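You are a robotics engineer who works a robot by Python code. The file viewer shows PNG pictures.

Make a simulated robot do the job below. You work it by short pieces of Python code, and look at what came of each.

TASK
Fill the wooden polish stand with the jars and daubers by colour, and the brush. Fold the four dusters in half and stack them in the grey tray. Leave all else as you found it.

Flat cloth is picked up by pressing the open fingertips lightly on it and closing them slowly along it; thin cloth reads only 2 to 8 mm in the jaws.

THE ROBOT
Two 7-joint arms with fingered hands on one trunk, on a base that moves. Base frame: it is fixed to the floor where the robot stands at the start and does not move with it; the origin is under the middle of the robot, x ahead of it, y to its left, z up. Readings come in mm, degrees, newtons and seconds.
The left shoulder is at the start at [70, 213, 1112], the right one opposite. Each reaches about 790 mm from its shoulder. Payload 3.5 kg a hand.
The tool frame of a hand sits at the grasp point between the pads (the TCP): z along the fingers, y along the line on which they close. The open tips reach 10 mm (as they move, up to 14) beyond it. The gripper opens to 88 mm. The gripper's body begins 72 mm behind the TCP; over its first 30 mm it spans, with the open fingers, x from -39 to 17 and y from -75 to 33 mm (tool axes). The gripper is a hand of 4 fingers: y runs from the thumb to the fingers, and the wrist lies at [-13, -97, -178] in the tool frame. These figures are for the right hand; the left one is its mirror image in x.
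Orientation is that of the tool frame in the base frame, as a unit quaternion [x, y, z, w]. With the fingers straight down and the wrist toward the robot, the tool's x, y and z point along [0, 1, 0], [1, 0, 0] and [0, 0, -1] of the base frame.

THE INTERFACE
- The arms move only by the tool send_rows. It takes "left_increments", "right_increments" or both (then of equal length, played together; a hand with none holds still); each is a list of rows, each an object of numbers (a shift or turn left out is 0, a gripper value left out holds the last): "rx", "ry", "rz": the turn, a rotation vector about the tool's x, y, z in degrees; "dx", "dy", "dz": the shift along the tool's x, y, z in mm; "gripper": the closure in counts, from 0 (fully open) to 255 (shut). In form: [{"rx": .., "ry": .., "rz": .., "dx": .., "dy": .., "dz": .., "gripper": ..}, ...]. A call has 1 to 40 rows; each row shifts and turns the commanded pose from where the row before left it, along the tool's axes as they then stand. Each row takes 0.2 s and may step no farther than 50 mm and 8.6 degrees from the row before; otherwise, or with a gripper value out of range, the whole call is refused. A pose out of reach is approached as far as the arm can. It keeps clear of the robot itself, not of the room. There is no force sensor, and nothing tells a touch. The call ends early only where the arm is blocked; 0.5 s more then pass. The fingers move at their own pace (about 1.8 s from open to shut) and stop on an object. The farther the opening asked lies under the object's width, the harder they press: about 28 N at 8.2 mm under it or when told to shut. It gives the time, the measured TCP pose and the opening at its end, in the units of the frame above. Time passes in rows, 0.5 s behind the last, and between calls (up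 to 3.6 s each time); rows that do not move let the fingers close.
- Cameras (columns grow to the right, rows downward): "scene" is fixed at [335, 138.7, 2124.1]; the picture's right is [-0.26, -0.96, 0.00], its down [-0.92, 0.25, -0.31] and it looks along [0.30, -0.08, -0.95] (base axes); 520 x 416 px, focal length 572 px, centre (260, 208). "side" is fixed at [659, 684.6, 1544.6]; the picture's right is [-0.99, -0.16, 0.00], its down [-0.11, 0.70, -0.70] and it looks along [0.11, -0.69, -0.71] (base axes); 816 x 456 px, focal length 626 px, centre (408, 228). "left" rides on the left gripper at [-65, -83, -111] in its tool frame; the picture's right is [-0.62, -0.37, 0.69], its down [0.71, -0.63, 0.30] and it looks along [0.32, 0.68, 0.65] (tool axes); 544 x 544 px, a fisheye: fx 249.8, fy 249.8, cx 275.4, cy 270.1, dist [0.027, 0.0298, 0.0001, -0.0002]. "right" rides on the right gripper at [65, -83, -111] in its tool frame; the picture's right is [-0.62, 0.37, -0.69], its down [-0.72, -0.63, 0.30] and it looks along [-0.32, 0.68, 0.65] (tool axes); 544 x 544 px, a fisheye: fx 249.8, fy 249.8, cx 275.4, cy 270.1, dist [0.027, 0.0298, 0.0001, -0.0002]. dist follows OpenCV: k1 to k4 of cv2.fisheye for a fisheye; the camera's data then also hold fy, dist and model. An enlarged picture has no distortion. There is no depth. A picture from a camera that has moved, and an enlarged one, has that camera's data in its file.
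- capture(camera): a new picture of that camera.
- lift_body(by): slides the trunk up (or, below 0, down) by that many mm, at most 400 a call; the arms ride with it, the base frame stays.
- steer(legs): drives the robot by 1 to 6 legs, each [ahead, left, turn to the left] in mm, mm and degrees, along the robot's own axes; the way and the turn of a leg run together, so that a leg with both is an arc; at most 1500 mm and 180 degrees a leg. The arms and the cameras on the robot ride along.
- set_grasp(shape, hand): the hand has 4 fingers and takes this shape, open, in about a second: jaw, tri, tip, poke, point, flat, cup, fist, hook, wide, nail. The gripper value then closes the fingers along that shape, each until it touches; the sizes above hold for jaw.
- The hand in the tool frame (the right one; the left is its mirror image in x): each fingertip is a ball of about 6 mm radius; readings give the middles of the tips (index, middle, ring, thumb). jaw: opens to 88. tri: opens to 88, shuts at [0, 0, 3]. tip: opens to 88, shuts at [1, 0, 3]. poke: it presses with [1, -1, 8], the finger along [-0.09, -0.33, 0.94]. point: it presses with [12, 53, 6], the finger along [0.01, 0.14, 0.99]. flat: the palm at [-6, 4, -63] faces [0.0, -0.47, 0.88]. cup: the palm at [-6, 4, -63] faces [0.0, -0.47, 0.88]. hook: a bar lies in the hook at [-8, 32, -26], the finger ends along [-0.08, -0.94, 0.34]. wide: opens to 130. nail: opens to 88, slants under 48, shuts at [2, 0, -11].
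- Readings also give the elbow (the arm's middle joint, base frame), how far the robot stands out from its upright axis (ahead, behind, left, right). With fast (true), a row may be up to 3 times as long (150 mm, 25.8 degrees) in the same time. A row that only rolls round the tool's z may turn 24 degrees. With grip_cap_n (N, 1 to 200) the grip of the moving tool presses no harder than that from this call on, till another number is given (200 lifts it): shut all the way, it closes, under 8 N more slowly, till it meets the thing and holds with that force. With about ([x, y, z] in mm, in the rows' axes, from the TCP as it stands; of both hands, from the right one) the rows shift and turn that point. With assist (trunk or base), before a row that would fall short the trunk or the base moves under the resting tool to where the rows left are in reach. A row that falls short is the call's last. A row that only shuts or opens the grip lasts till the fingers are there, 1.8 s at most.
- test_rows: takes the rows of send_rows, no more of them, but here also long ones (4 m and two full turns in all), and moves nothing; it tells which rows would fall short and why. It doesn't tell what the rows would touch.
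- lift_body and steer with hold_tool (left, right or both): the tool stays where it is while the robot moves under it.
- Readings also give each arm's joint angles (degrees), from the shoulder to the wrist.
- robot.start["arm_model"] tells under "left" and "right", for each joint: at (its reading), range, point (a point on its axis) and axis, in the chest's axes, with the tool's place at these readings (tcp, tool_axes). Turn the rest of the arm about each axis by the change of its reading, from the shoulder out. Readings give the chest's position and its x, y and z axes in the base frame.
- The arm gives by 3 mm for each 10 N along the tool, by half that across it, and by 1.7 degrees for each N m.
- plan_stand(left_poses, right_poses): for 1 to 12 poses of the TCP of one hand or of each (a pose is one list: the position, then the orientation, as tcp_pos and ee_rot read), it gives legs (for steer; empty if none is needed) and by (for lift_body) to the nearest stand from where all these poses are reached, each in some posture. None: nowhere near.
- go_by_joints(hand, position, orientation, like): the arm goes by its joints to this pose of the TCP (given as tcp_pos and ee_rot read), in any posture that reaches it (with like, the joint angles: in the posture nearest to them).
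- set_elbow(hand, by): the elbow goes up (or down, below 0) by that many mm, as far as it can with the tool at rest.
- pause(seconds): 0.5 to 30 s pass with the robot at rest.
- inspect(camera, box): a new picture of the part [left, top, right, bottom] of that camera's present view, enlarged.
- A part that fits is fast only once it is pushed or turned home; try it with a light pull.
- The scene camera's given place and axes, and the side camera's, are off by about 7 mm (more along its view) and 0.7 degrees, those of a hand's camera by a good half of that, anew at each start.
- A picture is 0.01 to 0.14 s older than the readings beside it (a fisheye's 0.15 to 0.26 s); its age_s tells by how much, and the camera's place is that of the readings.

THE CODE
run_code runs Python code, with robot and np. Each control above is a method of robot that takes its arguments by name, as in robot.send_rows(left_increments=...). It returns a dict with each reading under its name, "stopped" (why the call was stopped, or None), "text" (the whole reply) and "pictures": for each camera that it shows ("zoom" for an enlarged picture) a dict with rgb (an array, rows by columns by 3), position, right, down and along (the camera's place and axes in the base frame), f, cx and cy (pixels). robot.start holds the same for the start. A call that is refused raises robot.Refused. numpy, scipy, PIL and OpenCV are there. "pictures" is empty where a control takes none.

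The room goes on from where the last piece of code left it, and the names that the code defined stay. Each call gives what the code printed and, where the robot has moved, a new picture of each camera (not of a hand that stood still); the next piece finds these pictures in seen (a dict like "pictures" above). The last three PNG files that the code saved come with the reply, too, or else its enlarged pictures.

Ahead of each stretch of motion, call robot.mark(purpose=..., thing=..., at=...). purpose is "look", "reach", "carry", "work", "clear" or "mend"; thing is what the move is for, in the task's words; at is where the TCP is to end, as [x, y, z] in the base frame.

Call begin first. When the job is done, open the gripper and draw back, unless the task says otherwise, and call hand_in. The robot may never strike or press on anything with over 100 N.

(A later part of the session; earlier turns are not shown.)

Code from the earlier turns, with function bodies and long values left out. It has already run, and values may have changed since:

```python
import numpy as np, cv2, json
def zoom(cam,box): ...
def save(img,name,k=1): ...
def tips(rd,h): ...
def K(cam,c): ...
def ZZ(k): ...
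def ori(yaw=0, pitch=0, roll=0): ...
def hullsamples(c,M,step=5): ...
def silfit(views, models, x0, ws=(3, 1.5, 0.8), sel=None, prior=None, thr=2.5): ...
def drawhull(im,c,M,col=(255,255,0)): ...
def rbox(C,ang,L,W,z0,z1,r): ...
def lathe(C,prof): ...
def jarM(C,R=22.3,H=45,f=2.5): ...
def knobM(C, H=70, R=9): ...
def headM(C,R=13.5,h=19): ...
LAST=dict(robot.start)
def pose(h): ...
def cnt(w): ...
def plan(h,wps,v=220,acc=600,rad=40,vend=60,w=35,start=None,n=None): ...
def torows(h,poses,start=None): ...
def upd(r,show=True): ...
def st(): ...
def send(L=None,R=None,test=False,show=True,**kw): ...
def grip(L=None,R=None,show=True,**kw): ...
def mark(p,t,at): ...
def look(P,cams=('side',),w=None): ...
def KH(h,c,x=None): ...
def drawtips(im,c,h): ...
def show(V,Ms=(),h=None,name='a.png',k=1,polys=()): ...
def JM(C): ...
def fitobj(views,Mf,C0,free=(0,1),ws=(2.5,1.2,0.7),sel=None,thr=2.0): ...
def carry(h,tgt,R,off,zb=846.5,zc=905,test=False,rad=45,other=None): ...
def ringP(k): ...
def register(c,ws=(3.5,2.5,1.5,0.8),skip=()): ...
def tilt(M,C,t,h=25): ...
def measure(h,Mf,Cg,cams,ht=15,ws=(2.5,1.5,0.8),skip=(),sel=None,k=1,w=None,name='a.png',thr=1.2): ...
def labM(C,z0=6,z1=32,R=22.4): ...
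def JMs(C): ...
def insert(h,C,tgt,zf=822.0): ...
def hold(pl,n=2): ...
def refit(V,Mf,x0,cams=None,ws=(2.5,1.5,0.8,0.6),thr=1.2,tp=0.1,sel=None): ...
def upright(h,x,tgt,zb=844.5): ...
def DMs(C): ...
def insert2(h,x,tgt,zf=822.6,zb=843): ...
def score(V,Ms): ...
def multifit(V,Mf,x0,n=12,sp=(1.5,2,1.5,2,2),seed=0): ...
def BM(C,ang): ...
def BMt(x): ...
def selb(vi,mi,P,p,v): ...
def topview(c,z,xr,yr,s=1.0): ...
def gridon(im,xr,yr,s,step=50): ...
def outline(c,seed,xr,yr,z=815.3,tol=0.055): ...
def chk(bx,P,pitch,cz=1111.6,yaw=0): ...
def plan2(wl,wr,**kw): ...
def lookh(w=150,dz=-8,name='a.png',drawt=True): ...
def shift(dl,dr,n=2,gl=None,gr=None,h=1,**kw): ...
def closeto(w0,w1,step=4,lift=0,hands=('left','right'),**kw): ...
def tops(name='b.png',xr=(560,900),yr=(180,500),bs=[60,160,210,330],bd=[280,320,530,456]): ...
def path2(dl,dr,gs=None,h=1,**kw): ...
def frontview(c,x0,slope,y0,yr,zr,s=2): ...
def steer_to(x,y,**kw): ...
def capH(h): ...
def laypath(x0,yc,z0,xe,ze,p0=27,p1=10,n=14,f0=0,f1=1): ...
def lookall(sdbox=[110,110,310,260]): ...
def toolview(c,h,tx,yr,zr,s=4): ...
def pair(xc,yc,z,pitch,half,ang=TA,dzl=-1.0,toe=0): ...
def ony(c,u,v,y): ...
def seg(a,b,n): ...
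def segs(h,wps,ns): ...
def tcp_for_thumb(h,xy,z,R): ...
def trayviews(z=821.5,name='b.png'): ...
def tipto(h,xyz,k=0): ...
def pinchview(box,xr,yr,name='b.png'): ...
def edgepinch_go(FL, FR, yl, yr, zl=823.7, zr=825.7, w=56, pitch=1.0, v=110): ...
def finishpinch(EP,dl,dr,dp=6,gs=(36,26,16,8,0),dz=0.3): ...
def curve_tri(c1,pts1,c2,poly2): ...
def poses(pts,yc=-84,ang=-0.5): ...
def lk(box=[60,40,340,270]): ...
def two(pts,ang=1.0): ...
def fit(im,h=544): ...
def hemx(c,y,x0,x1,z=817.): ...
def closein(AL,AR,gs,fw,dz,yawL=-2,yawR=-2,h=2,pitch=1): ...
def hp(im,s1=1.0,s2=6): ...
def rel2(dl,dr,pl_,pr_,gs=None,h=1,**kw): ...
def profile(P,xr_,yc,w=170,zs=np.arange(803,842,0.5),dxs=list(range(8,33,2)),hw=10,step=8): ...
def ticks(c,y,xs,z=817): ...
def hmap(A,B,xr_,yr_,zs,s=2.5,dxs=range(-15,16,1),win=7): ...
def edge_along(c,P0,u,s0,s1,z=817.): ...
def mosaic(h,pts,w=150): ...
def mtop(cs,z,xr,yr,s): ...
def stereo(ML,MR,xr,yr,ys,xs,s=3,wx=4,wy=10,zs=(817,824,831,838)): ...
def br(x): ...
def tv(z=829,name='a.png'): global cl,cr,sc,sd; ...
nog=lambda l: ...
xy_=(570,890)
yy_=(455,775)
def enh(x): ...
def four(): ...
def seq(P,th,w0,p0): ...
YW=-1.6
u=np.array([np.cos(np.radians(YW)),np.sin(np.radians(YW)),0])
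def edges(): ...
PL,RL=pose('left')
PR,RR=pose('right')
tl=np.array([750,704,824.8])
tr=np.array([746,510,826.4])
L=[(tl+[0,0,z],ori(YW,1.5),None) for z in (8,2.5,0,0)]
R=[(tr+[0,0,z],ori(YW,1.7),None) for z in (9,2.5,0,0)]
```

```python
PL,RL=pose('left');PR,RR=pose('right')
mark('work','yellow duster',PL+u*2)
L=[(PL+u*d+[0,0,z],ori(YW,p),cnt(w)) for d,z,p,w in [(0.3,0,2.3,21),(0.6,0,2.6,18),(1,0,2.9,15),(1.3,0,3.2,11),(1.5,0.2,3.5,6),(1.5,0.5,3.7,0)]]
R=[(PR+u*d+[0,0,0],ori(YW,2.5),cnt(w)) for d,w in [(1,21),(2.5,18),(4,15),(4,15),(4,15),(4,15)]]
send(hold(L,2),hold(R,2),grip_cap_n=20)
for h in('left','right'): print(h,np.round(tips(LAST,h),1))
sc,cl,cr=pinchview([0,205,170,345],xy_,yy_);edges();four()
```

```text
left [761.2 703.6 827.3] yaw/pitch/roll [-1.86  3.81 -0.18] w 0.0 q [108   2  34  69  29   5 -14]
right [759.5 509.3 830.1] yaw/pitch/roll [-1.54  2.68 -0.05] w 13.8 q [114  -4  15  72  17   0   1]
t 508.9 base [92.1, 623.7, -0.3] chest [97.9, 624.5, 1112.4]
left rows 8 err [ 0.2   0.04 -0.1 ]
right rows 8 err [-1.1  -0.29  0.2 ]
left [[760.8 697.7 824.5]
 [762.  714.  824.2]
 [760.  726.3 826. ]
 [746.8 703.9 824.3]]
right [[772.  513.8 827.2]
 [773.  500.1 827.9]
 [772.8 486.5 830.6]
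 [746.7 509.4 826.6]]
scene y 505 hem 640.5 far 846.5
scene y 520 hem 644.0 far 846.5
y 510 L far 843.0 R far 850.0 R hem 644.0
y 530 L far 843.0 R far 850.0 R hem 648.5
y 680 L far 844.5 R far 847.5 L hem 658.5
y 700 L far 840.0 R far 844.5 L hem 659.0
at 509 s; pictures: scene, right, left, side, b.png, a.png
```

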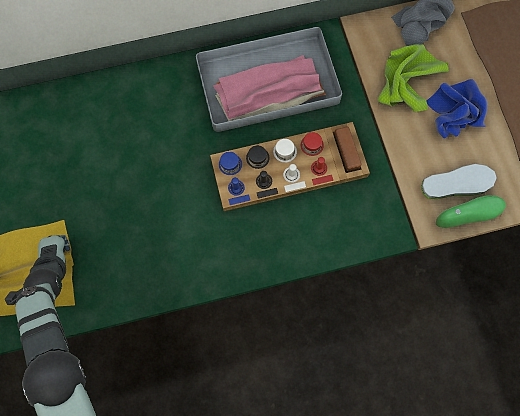

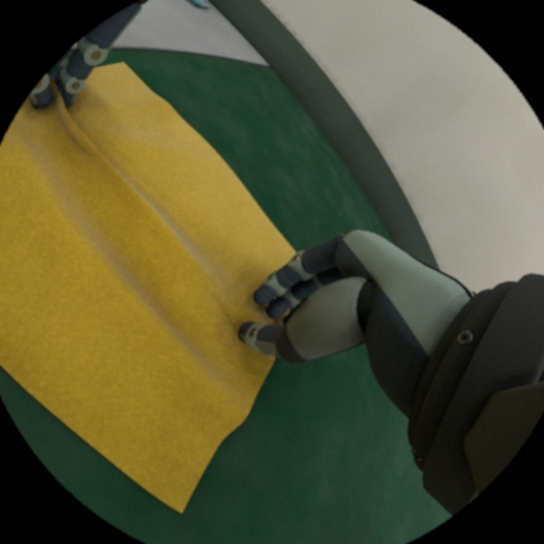

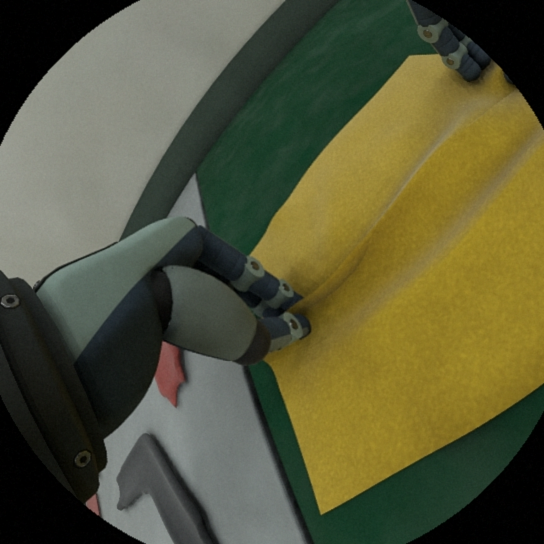

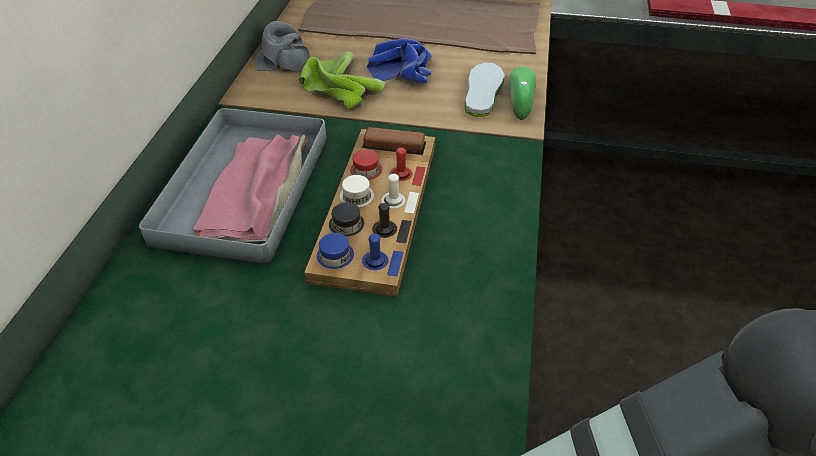

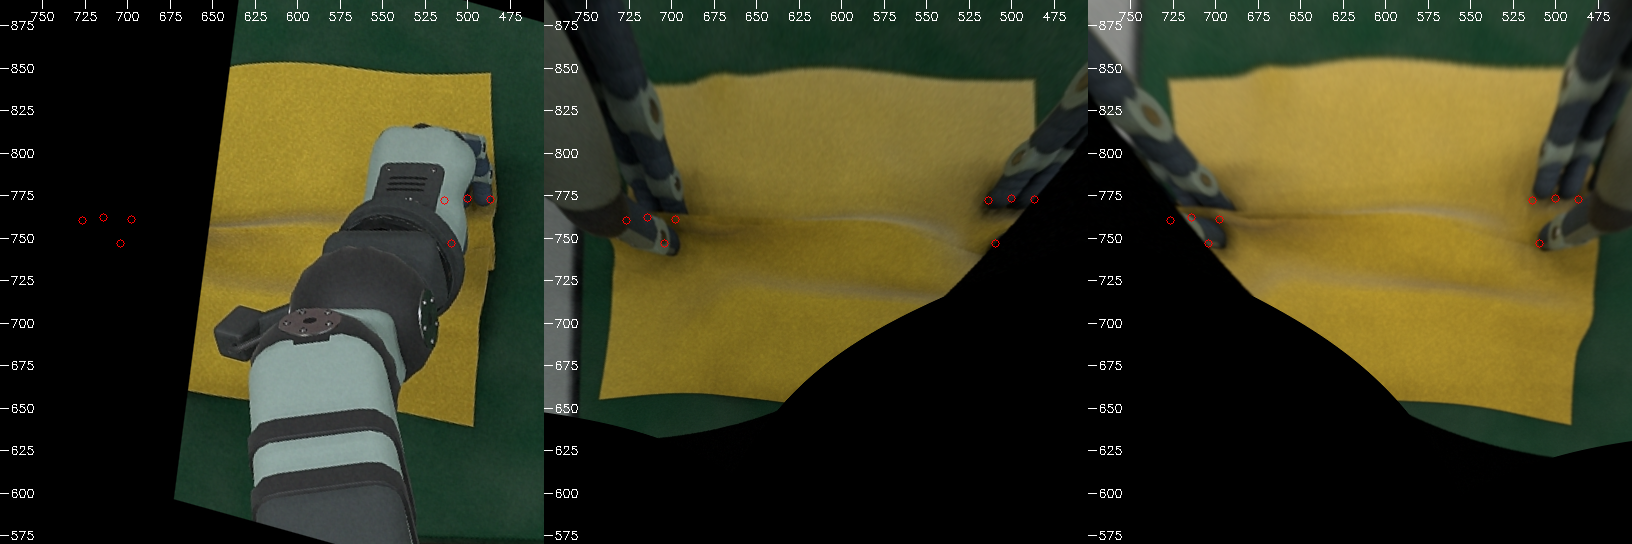

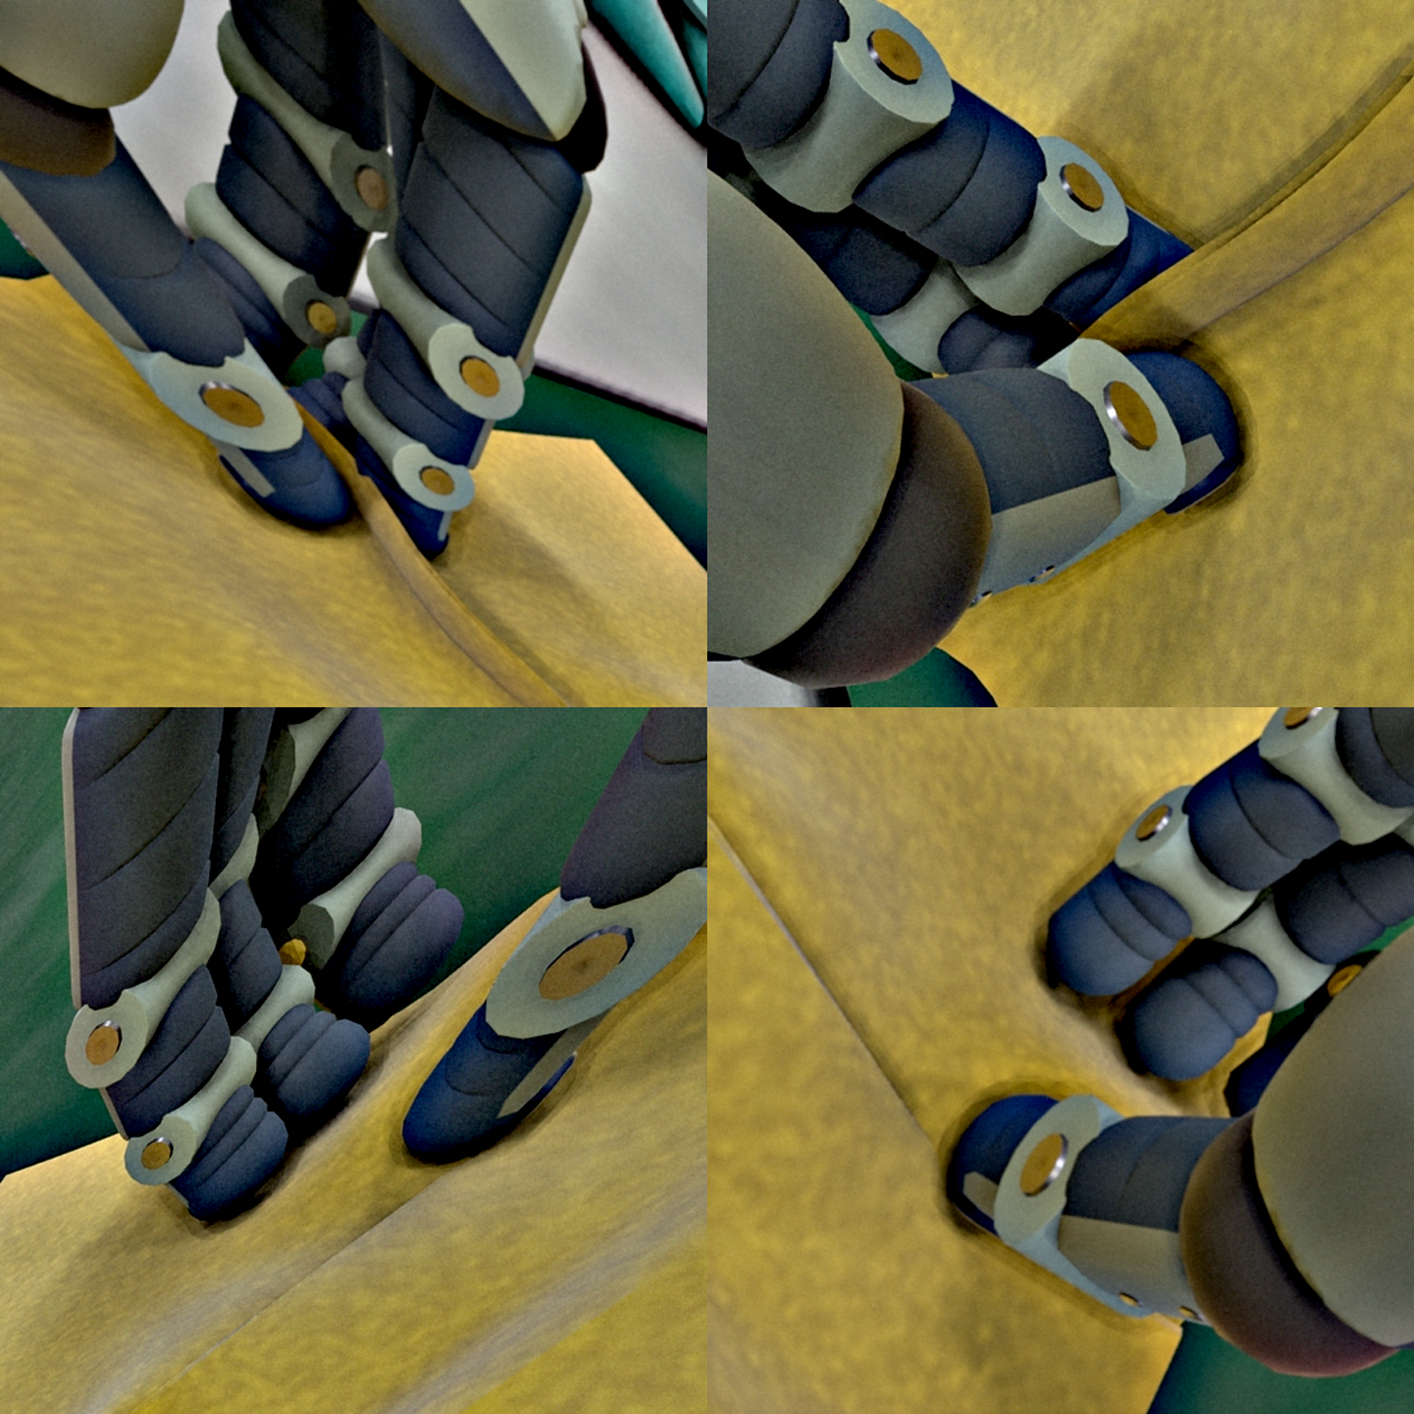

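```python
PR,RR=pose('right')
tr=np.array([746,511,826.4])
mark('mend','yellow duster',tr+[0,0,18])
R=segs('right',[(PR+[0,0,10],None,22),(tr+[5,0,23],ori(YW,2),42),(tr+[0,0,21],None,42)],[1,1,1])
send(None,R)
for h in('left','right'): print(h,np.round(tips(LAST,h),1))
sc,cl,cr=pinchview([0,205,170,345],xy_,yy_);edges()
a=K('scene',zoom('scene',[50,228,100,290]))
b=look(np.array([748,515,822.]),('right',),w={'right':150})['right']
c=look(np.array([748,515,822.]),('left',),w={'left':110})['left']
def e(x):
    g=x['rgb'].astype(np.float32);m=cv2.GaussianBlur(g,(0,0),25);return np.clip(255*(np.clip(g+(g-m)*1.5,0,255)/255)**0.75,0,255).astype(np.uint8)
save(np.hstack([cv2.resize(e(a),(int(544*a['rgb'].shape[1]/a['rgb'].shape[0]),544)),e(c),e(b)]),'a.png',1)
```

```text
left [759.4 703.6 827. ] yaw/pitch/roll [-1.86  3.49 -0.19] w 0.0 q [108   2  34  70  29   5 -14]
right [744.2 510.6 844.7] yaw/pitch/roll [-1.45  1.54 -0.39] w 41.1 q [118  -4  16  78  18  -1   2]
t 510.7 base [92.0, 623.7, -0.3] chest [97.5, 624.4, 1112.4]
right rows 3 err [-1.8 -0.4 -2.7]
left [[760.1 697.6 823.8]
 [759.5 712.9 823.8]
 [759.9 727.  826.9]
 [749.3 703.6 823.7]]
right [[771.2 514.6 842.2]
 [771.3 500.7 841.3]
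 [770.4 487.2 845.5]
 [716.3 510.7 841.7]]
scene y 505 hem 640.5 far 847.0
scene y 520 hem 644.0 far 846.5
y 510 L far 844.5 R far 850.5 R hem 644.5
y 530 L far 844.5 R far 850.5 R hem 649.0
y 680 L far 843.5 R far 846.5 L hem 659.5
y 700 L far 839.0 R far 843.0 L hem 659.5
at 511 s; pictures: scene, right, side, b.png, a.png
```

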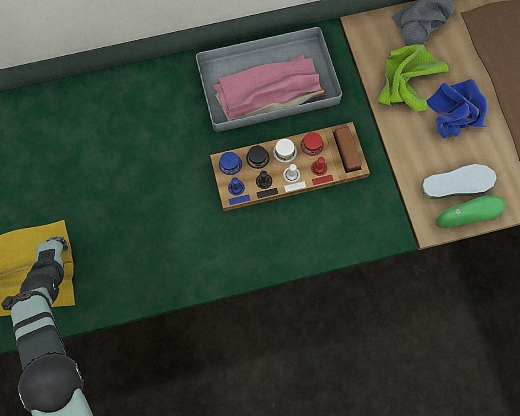

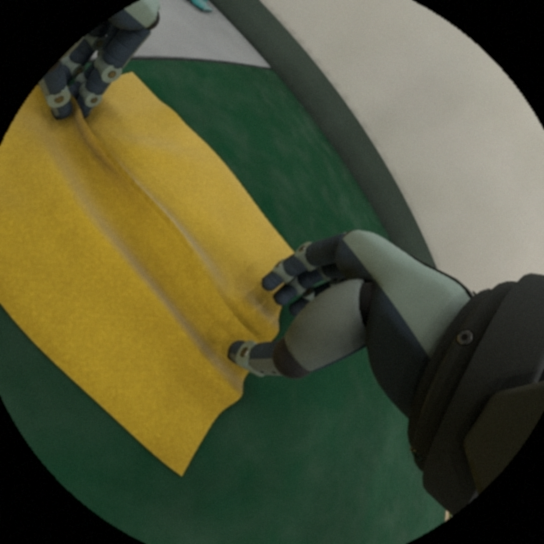

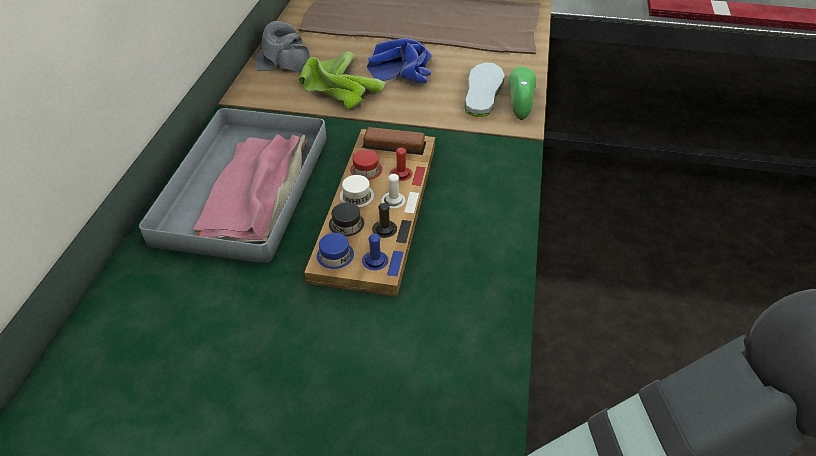

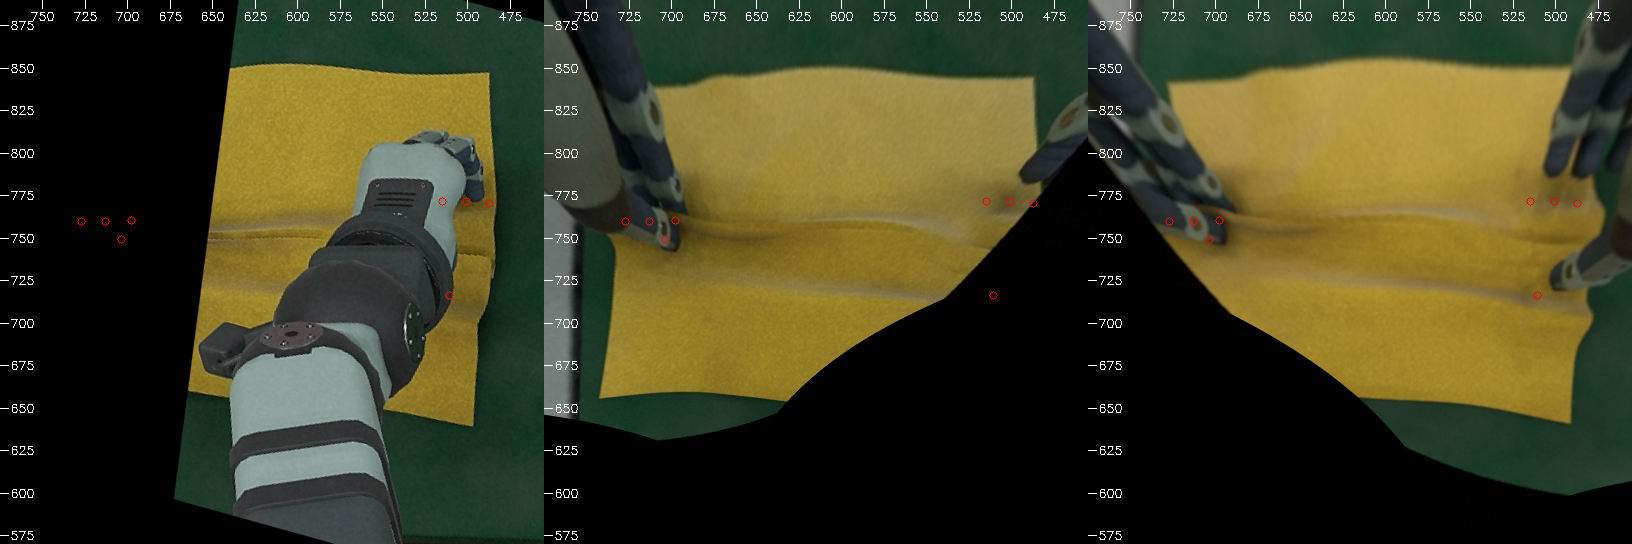

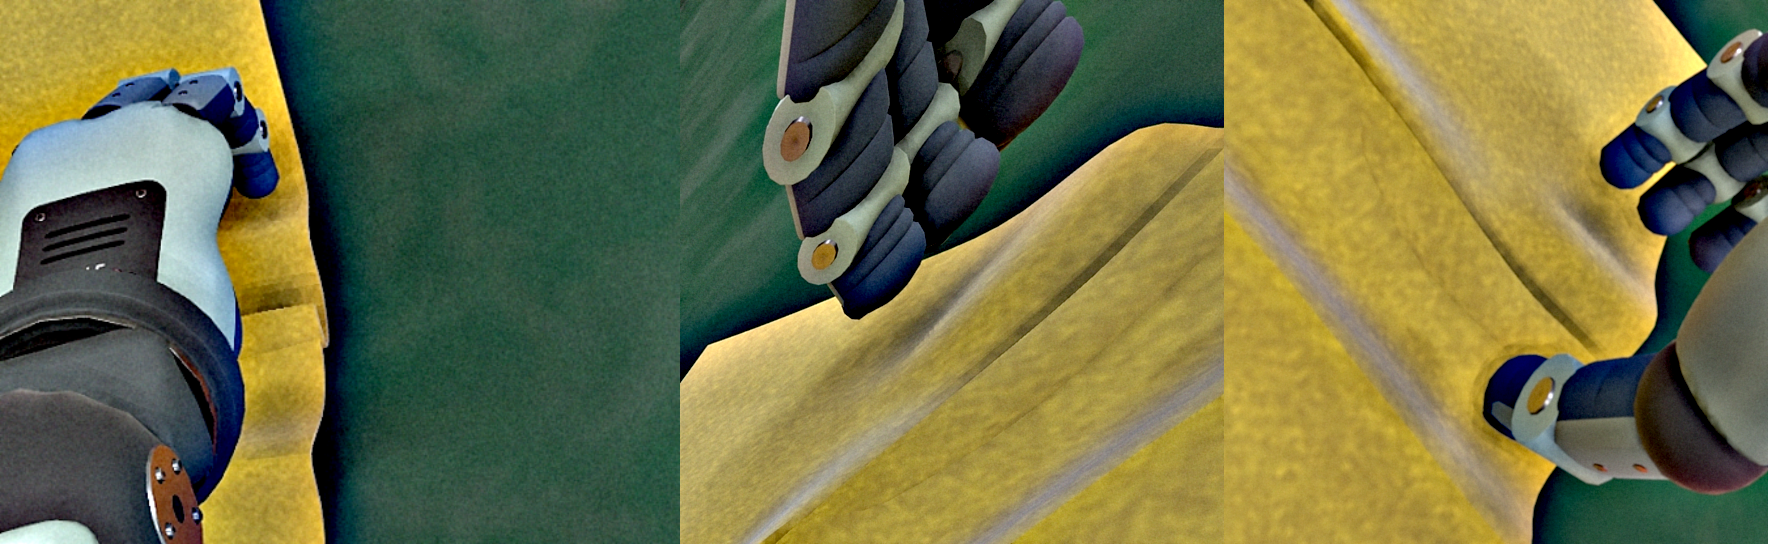

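```python
tr=np.array([750.5,511,826.4])
mark('mend','yellow duster',tr-u*22)
R=[(tr+[0,0,z],ori(YW,1.9),None) for z in (9,2.5,0,0)]
for w in (48,54,60,66,72,78,84,88): R.append((tr-u*(w-42)*0.5,ori(YW,1.8),cnt(w)))
send(None,hold(R,2))
for h in('left','right'): print(h,np.round(tips(LAST,h),1))
sc,cl,cr=pinchview([0,205,170,345],xy_,yy_)
for y in (515,530): print('scene y',y,'hem',hemx(sc,y,585,690),'far',hemx(sc,y,825,895),'R hem',hemx(cr,y,595,660))
b=look(np.array([735,515,822.]),('right',),w={'right':200})['right']
c=look(np.array([735,525,822.]),('left',),w={'left':140})['left']
save(np.hstack([e(c),e(b)]),'a.png',1.4)
```

```text
left [759.3 703.7 827.1] yaw/pitch/roll [-1.86  3.49 -0.19] w 0.0 q [108   2  34  69  29   5 -14]
right [726.7 512.2 827. ] yaw/pitch/roll [-1.71  1.78  0.19] w 87.9 q [117  -4  16  82  18   4   3]
t 514.0 base [91.9, 623.7, -0.3] chest [96.6, 624.9, 1112.5]
right rows 14 err [-0.81  0.56  0.6 ]
left [[760.  697.7 823.9]
 [759.4 713.  823.9]
 [759.8 727.1 827. ]
 [749.2 703.7 823.8]]
right [[774.9 515.2 826.6]
 [778.5 500.9 825.5]
 [776.4 487.9 828.7]
 [670.  513.8 825.9]]
scene y 515 hem 624.0 far 844.0 R hem 627.0
scene y 530 hem 629.5 far 844.0 R hem 632.5
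at 514 s; pictures: scene, right, side, b.png, a.png
```

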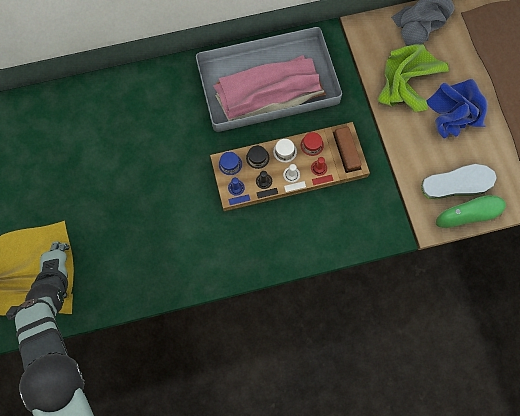

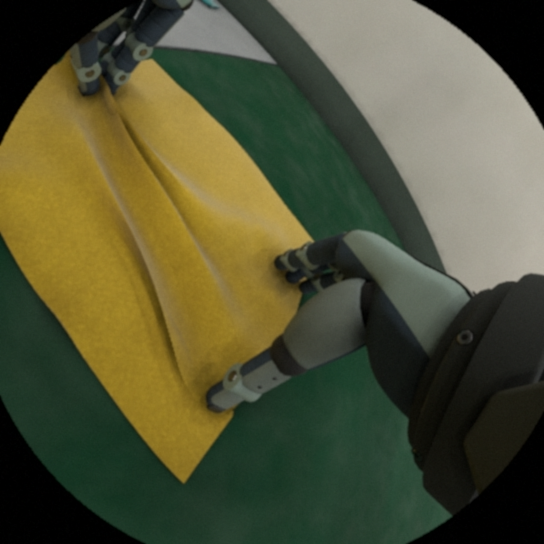

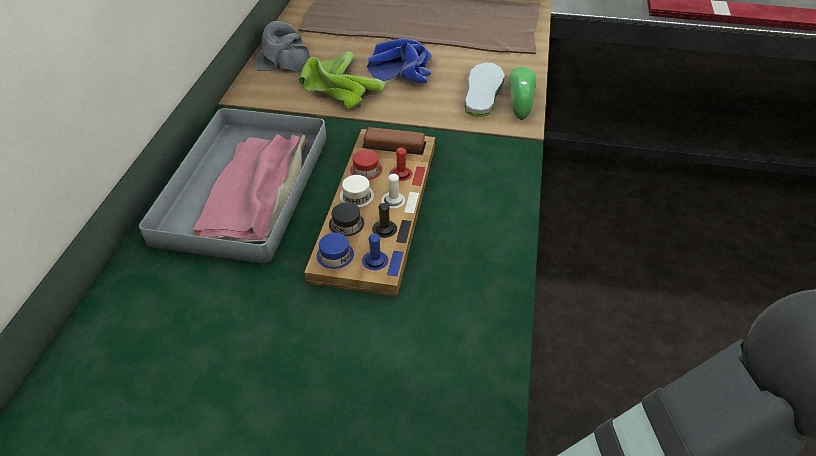

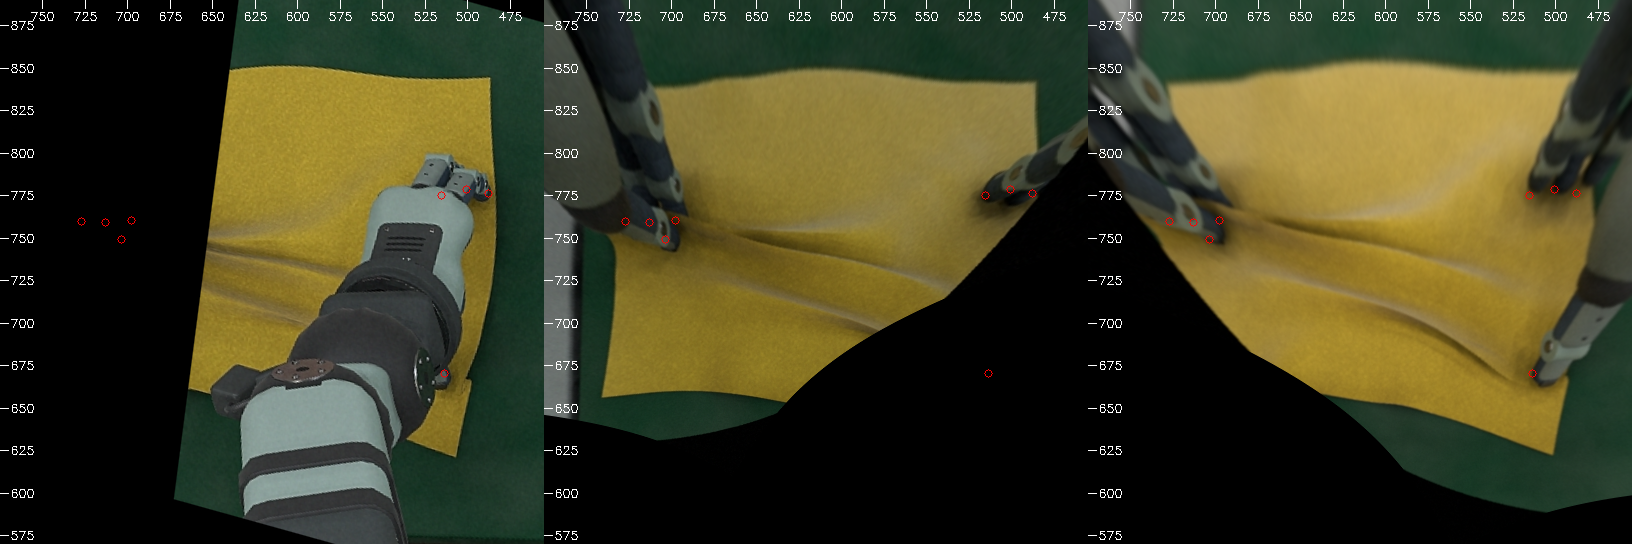

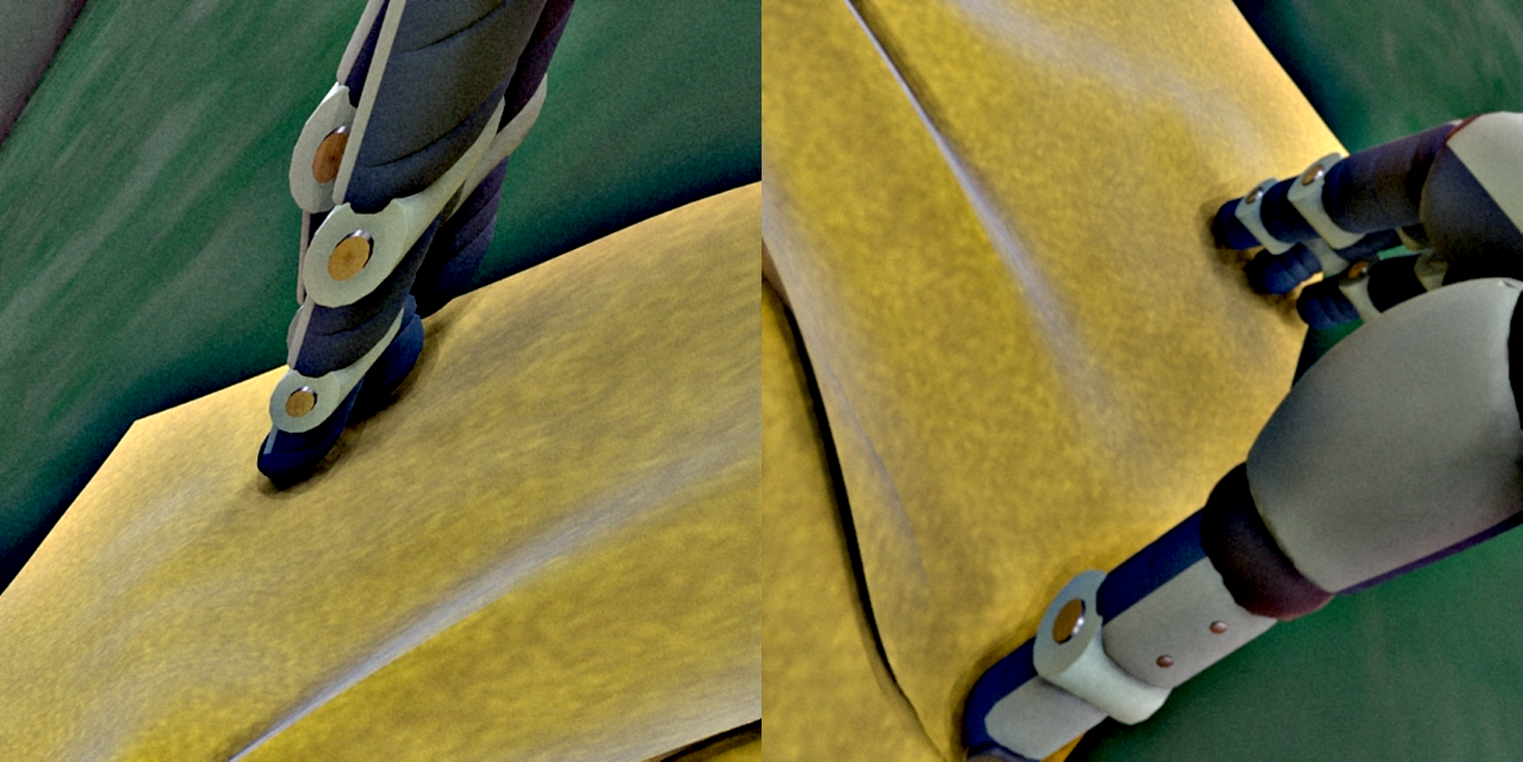

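```python
PR,RR=pose('right')
tr=np.array([740,512,826.4])
mark('mend','yellow duster',tr+u*10)
R=segs('right',[(PR+[0,0,12],None,84),((PR+tr)/2+[0,0,17],ori(YW,2.5),62),(tr+[0,0,16],ori(YW,2.3),42),(tr+[0,0,13],None,42)],[1,1,1,1])
send(None,R)
R=[(tr+[0,0,z],ori(YW,2.3),None) for z in (6,2,0,0)]
for i,w in enumerate((39,36,33,30,27,24)): R.append((tr+u*(42-w)*0.5,ori(YW,2.3+0.06*i),cnt(w)))
send(None,hold(R,3))
for h in('left','right'): print(h,np.round(tips(LAST,h),1))
def rview():
    global sc,cl,cr
    sc,cl,cr=pinchview([0,205,170,345],xy_,yy_)
    for y in (515,530): print('scene y',y,'hem',hemx(sc,y,600,690),'far',hemx(sc,y,815,895),'R hem',hemx(cr,y,612,680))
    P=pose('right')[0];P[2]=822
    b=look(P+[0,5,0],('right',),w={'right':150})['right'];c=look(P+[0,10,0],('left',),w={'left':120})['left']
    save(np.hstack([e(c),e(b)]),'a.png',1.4)
rview()
```

```text
left [759.5 703.7 827. ] yaw/pitch/roll [-1.86  3.49 -0.19] w 0.0 q [108   2  34  70  29   5 -14]
right [741.1 511.9 838.6] yaw/pitch/roll [-1.7   2.51 -0.04] w 47.6 q [117  -4  16  79  18   2   2]
t 515.3 base [92.0, 623.7, -0.3] chest [97.4, 624.9, 1112.5]
right rows 4 err [ 1.1 -0.1 -0.8]
left [759.1 703.9 827.1] yaw/pitch/roll [-1.86  3.65 -0.18] w 0.0 q [108   2  34  69  29   5 -14]
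right [747.8 512.1 829.5] yaw/pitch/roll [-1.7   2.11  0.03] w 30.2 q [114  -5  16  75  17   0   2]
t 518.4 base [92.0, 623.7, -0.3] chest [95.6, 624.9, 1112.2]
right rows 13 err [-1.2   0.35  3.1 ]
left [[759.8 697.9 823.9]
 [759.2 713.2 823.9]
 [759.6 727.3 827. ]
 [749.3 704.2 824.7]]
right [[762.5 516.6 827.7]
 [764.3 502.3 827. ]
 [762.9 489.2 830.7]
 [719.7 512.4 826.5]]
scene y 515 hem 624.5 far 844.0 R hem 628.0
scene y 530 hem 630.0 far 844.0 R hem 633.5
at 519 s; pictures: scene, right, side, b.png, a.png
```

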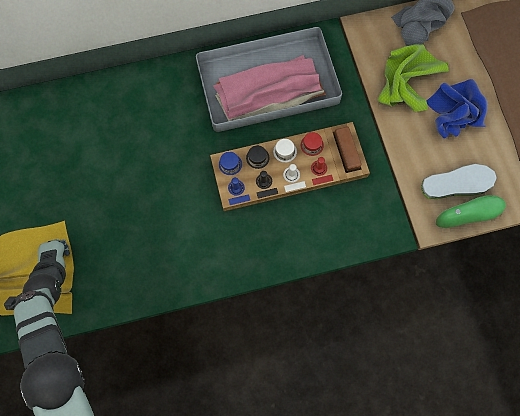

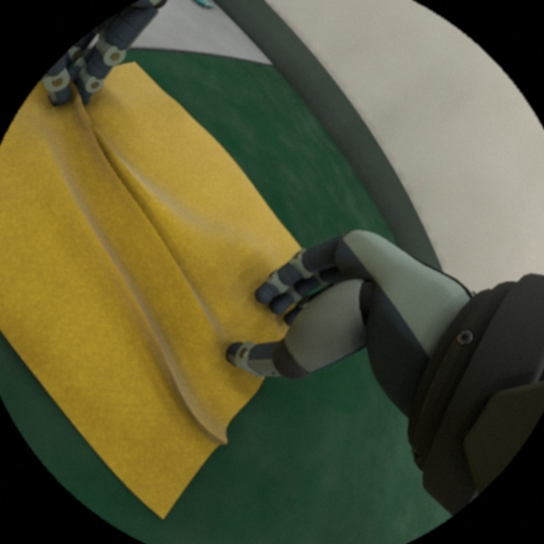

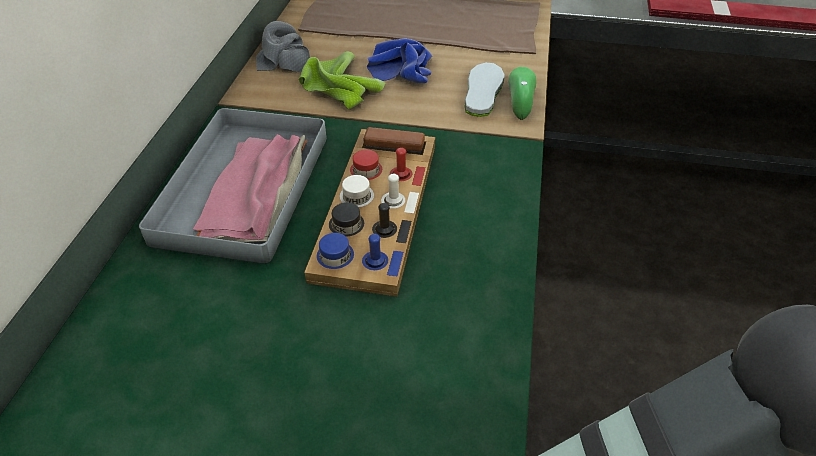

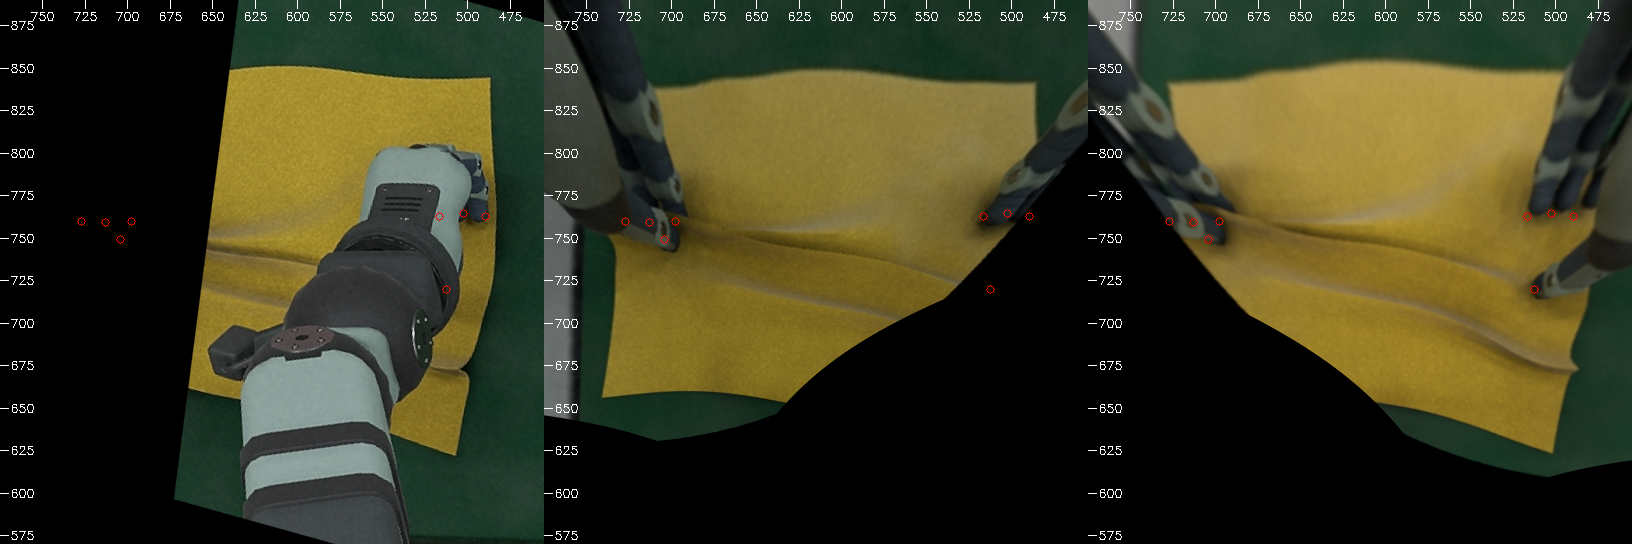

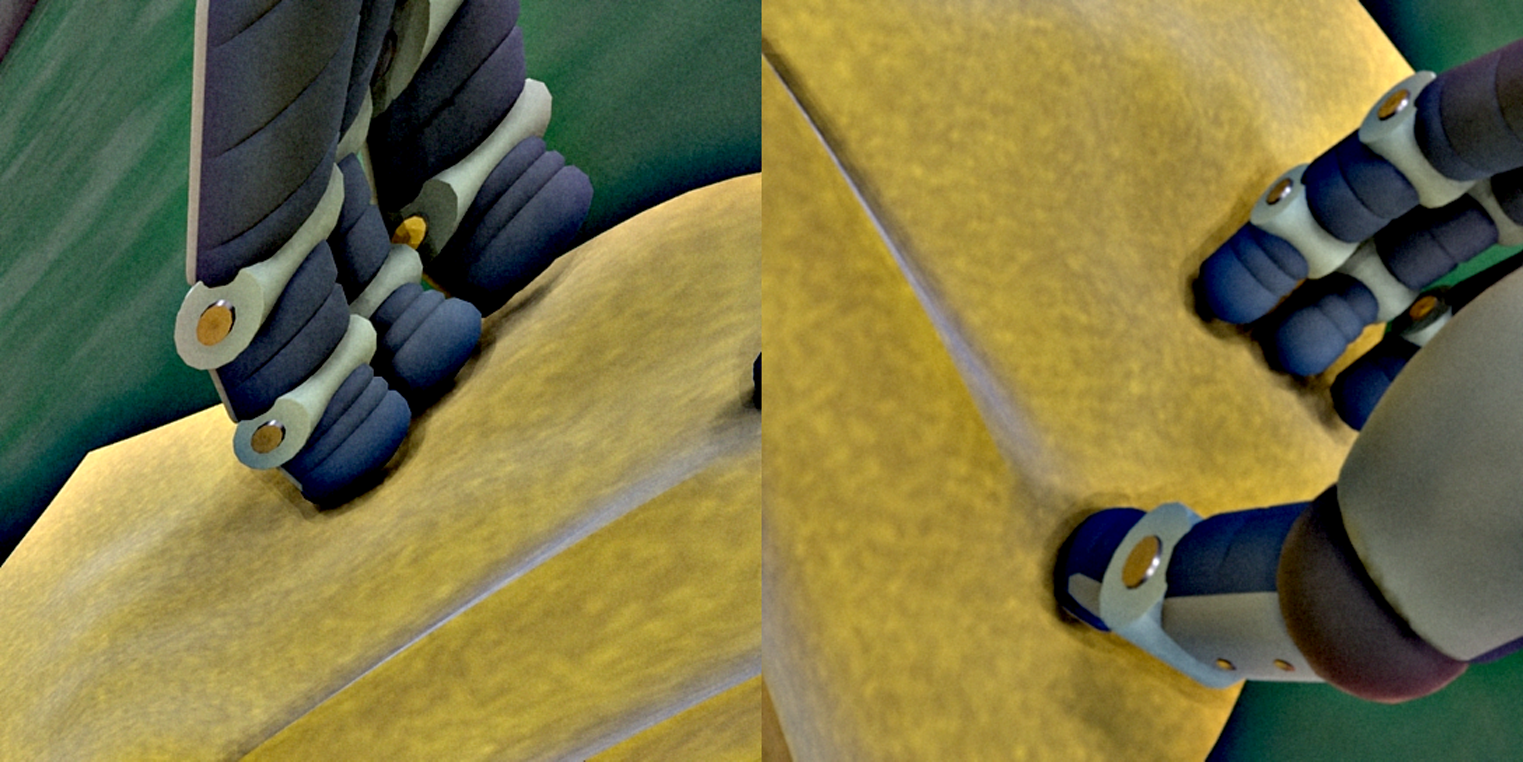

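```python
PR,RR=pose('right')
mark('work','yellow duster',PR+u*5)
R=[(PR+u*d+[0,0,0.4],RR,cnt(w)) for d,w in [(2,21),(4,18),(5,18)]]
send(None,hold(R,3))
for h in('left','right'): print(h,np.round(tips(LAST,h),1))
rview()
```

```text
left [759.5 703.8 827. ] yaw/pitch/roll [-1.86  3.49 -0.19] w 0.0 q [108   2  34  69  29   5 -14]
right [755.  511.9 828.1] yaw/pitch/roll [-1.7   2.68 -0.04] w 8.3 q [114  -5  15  74  17   0   2]
t 520.1 base [92.0, 623.7, -0.3] chest [97.0, 624.8, 1112.4]
right rows 6 err [ 2.2  -0.06 -1.8 ]
left [[760.2 697.8 823.8]
 [759.6 713.1 823.8]
 [760.  727.2 826.9]
 [749.7 704.1 824.6]]
right [[760.7 516.4 826.3]
 [760.4 503.4 825.2]
 [755.1 488.6 828.7]
 [744.8 512.9 826.8]]
scene y 515 hem 633.0 far 847.0 R hem 636.0
scene y 530 hem 636.5 far 846.0 R hem 639.5
at 520 s; pictures: scene, right, side, b.png, a.png
```

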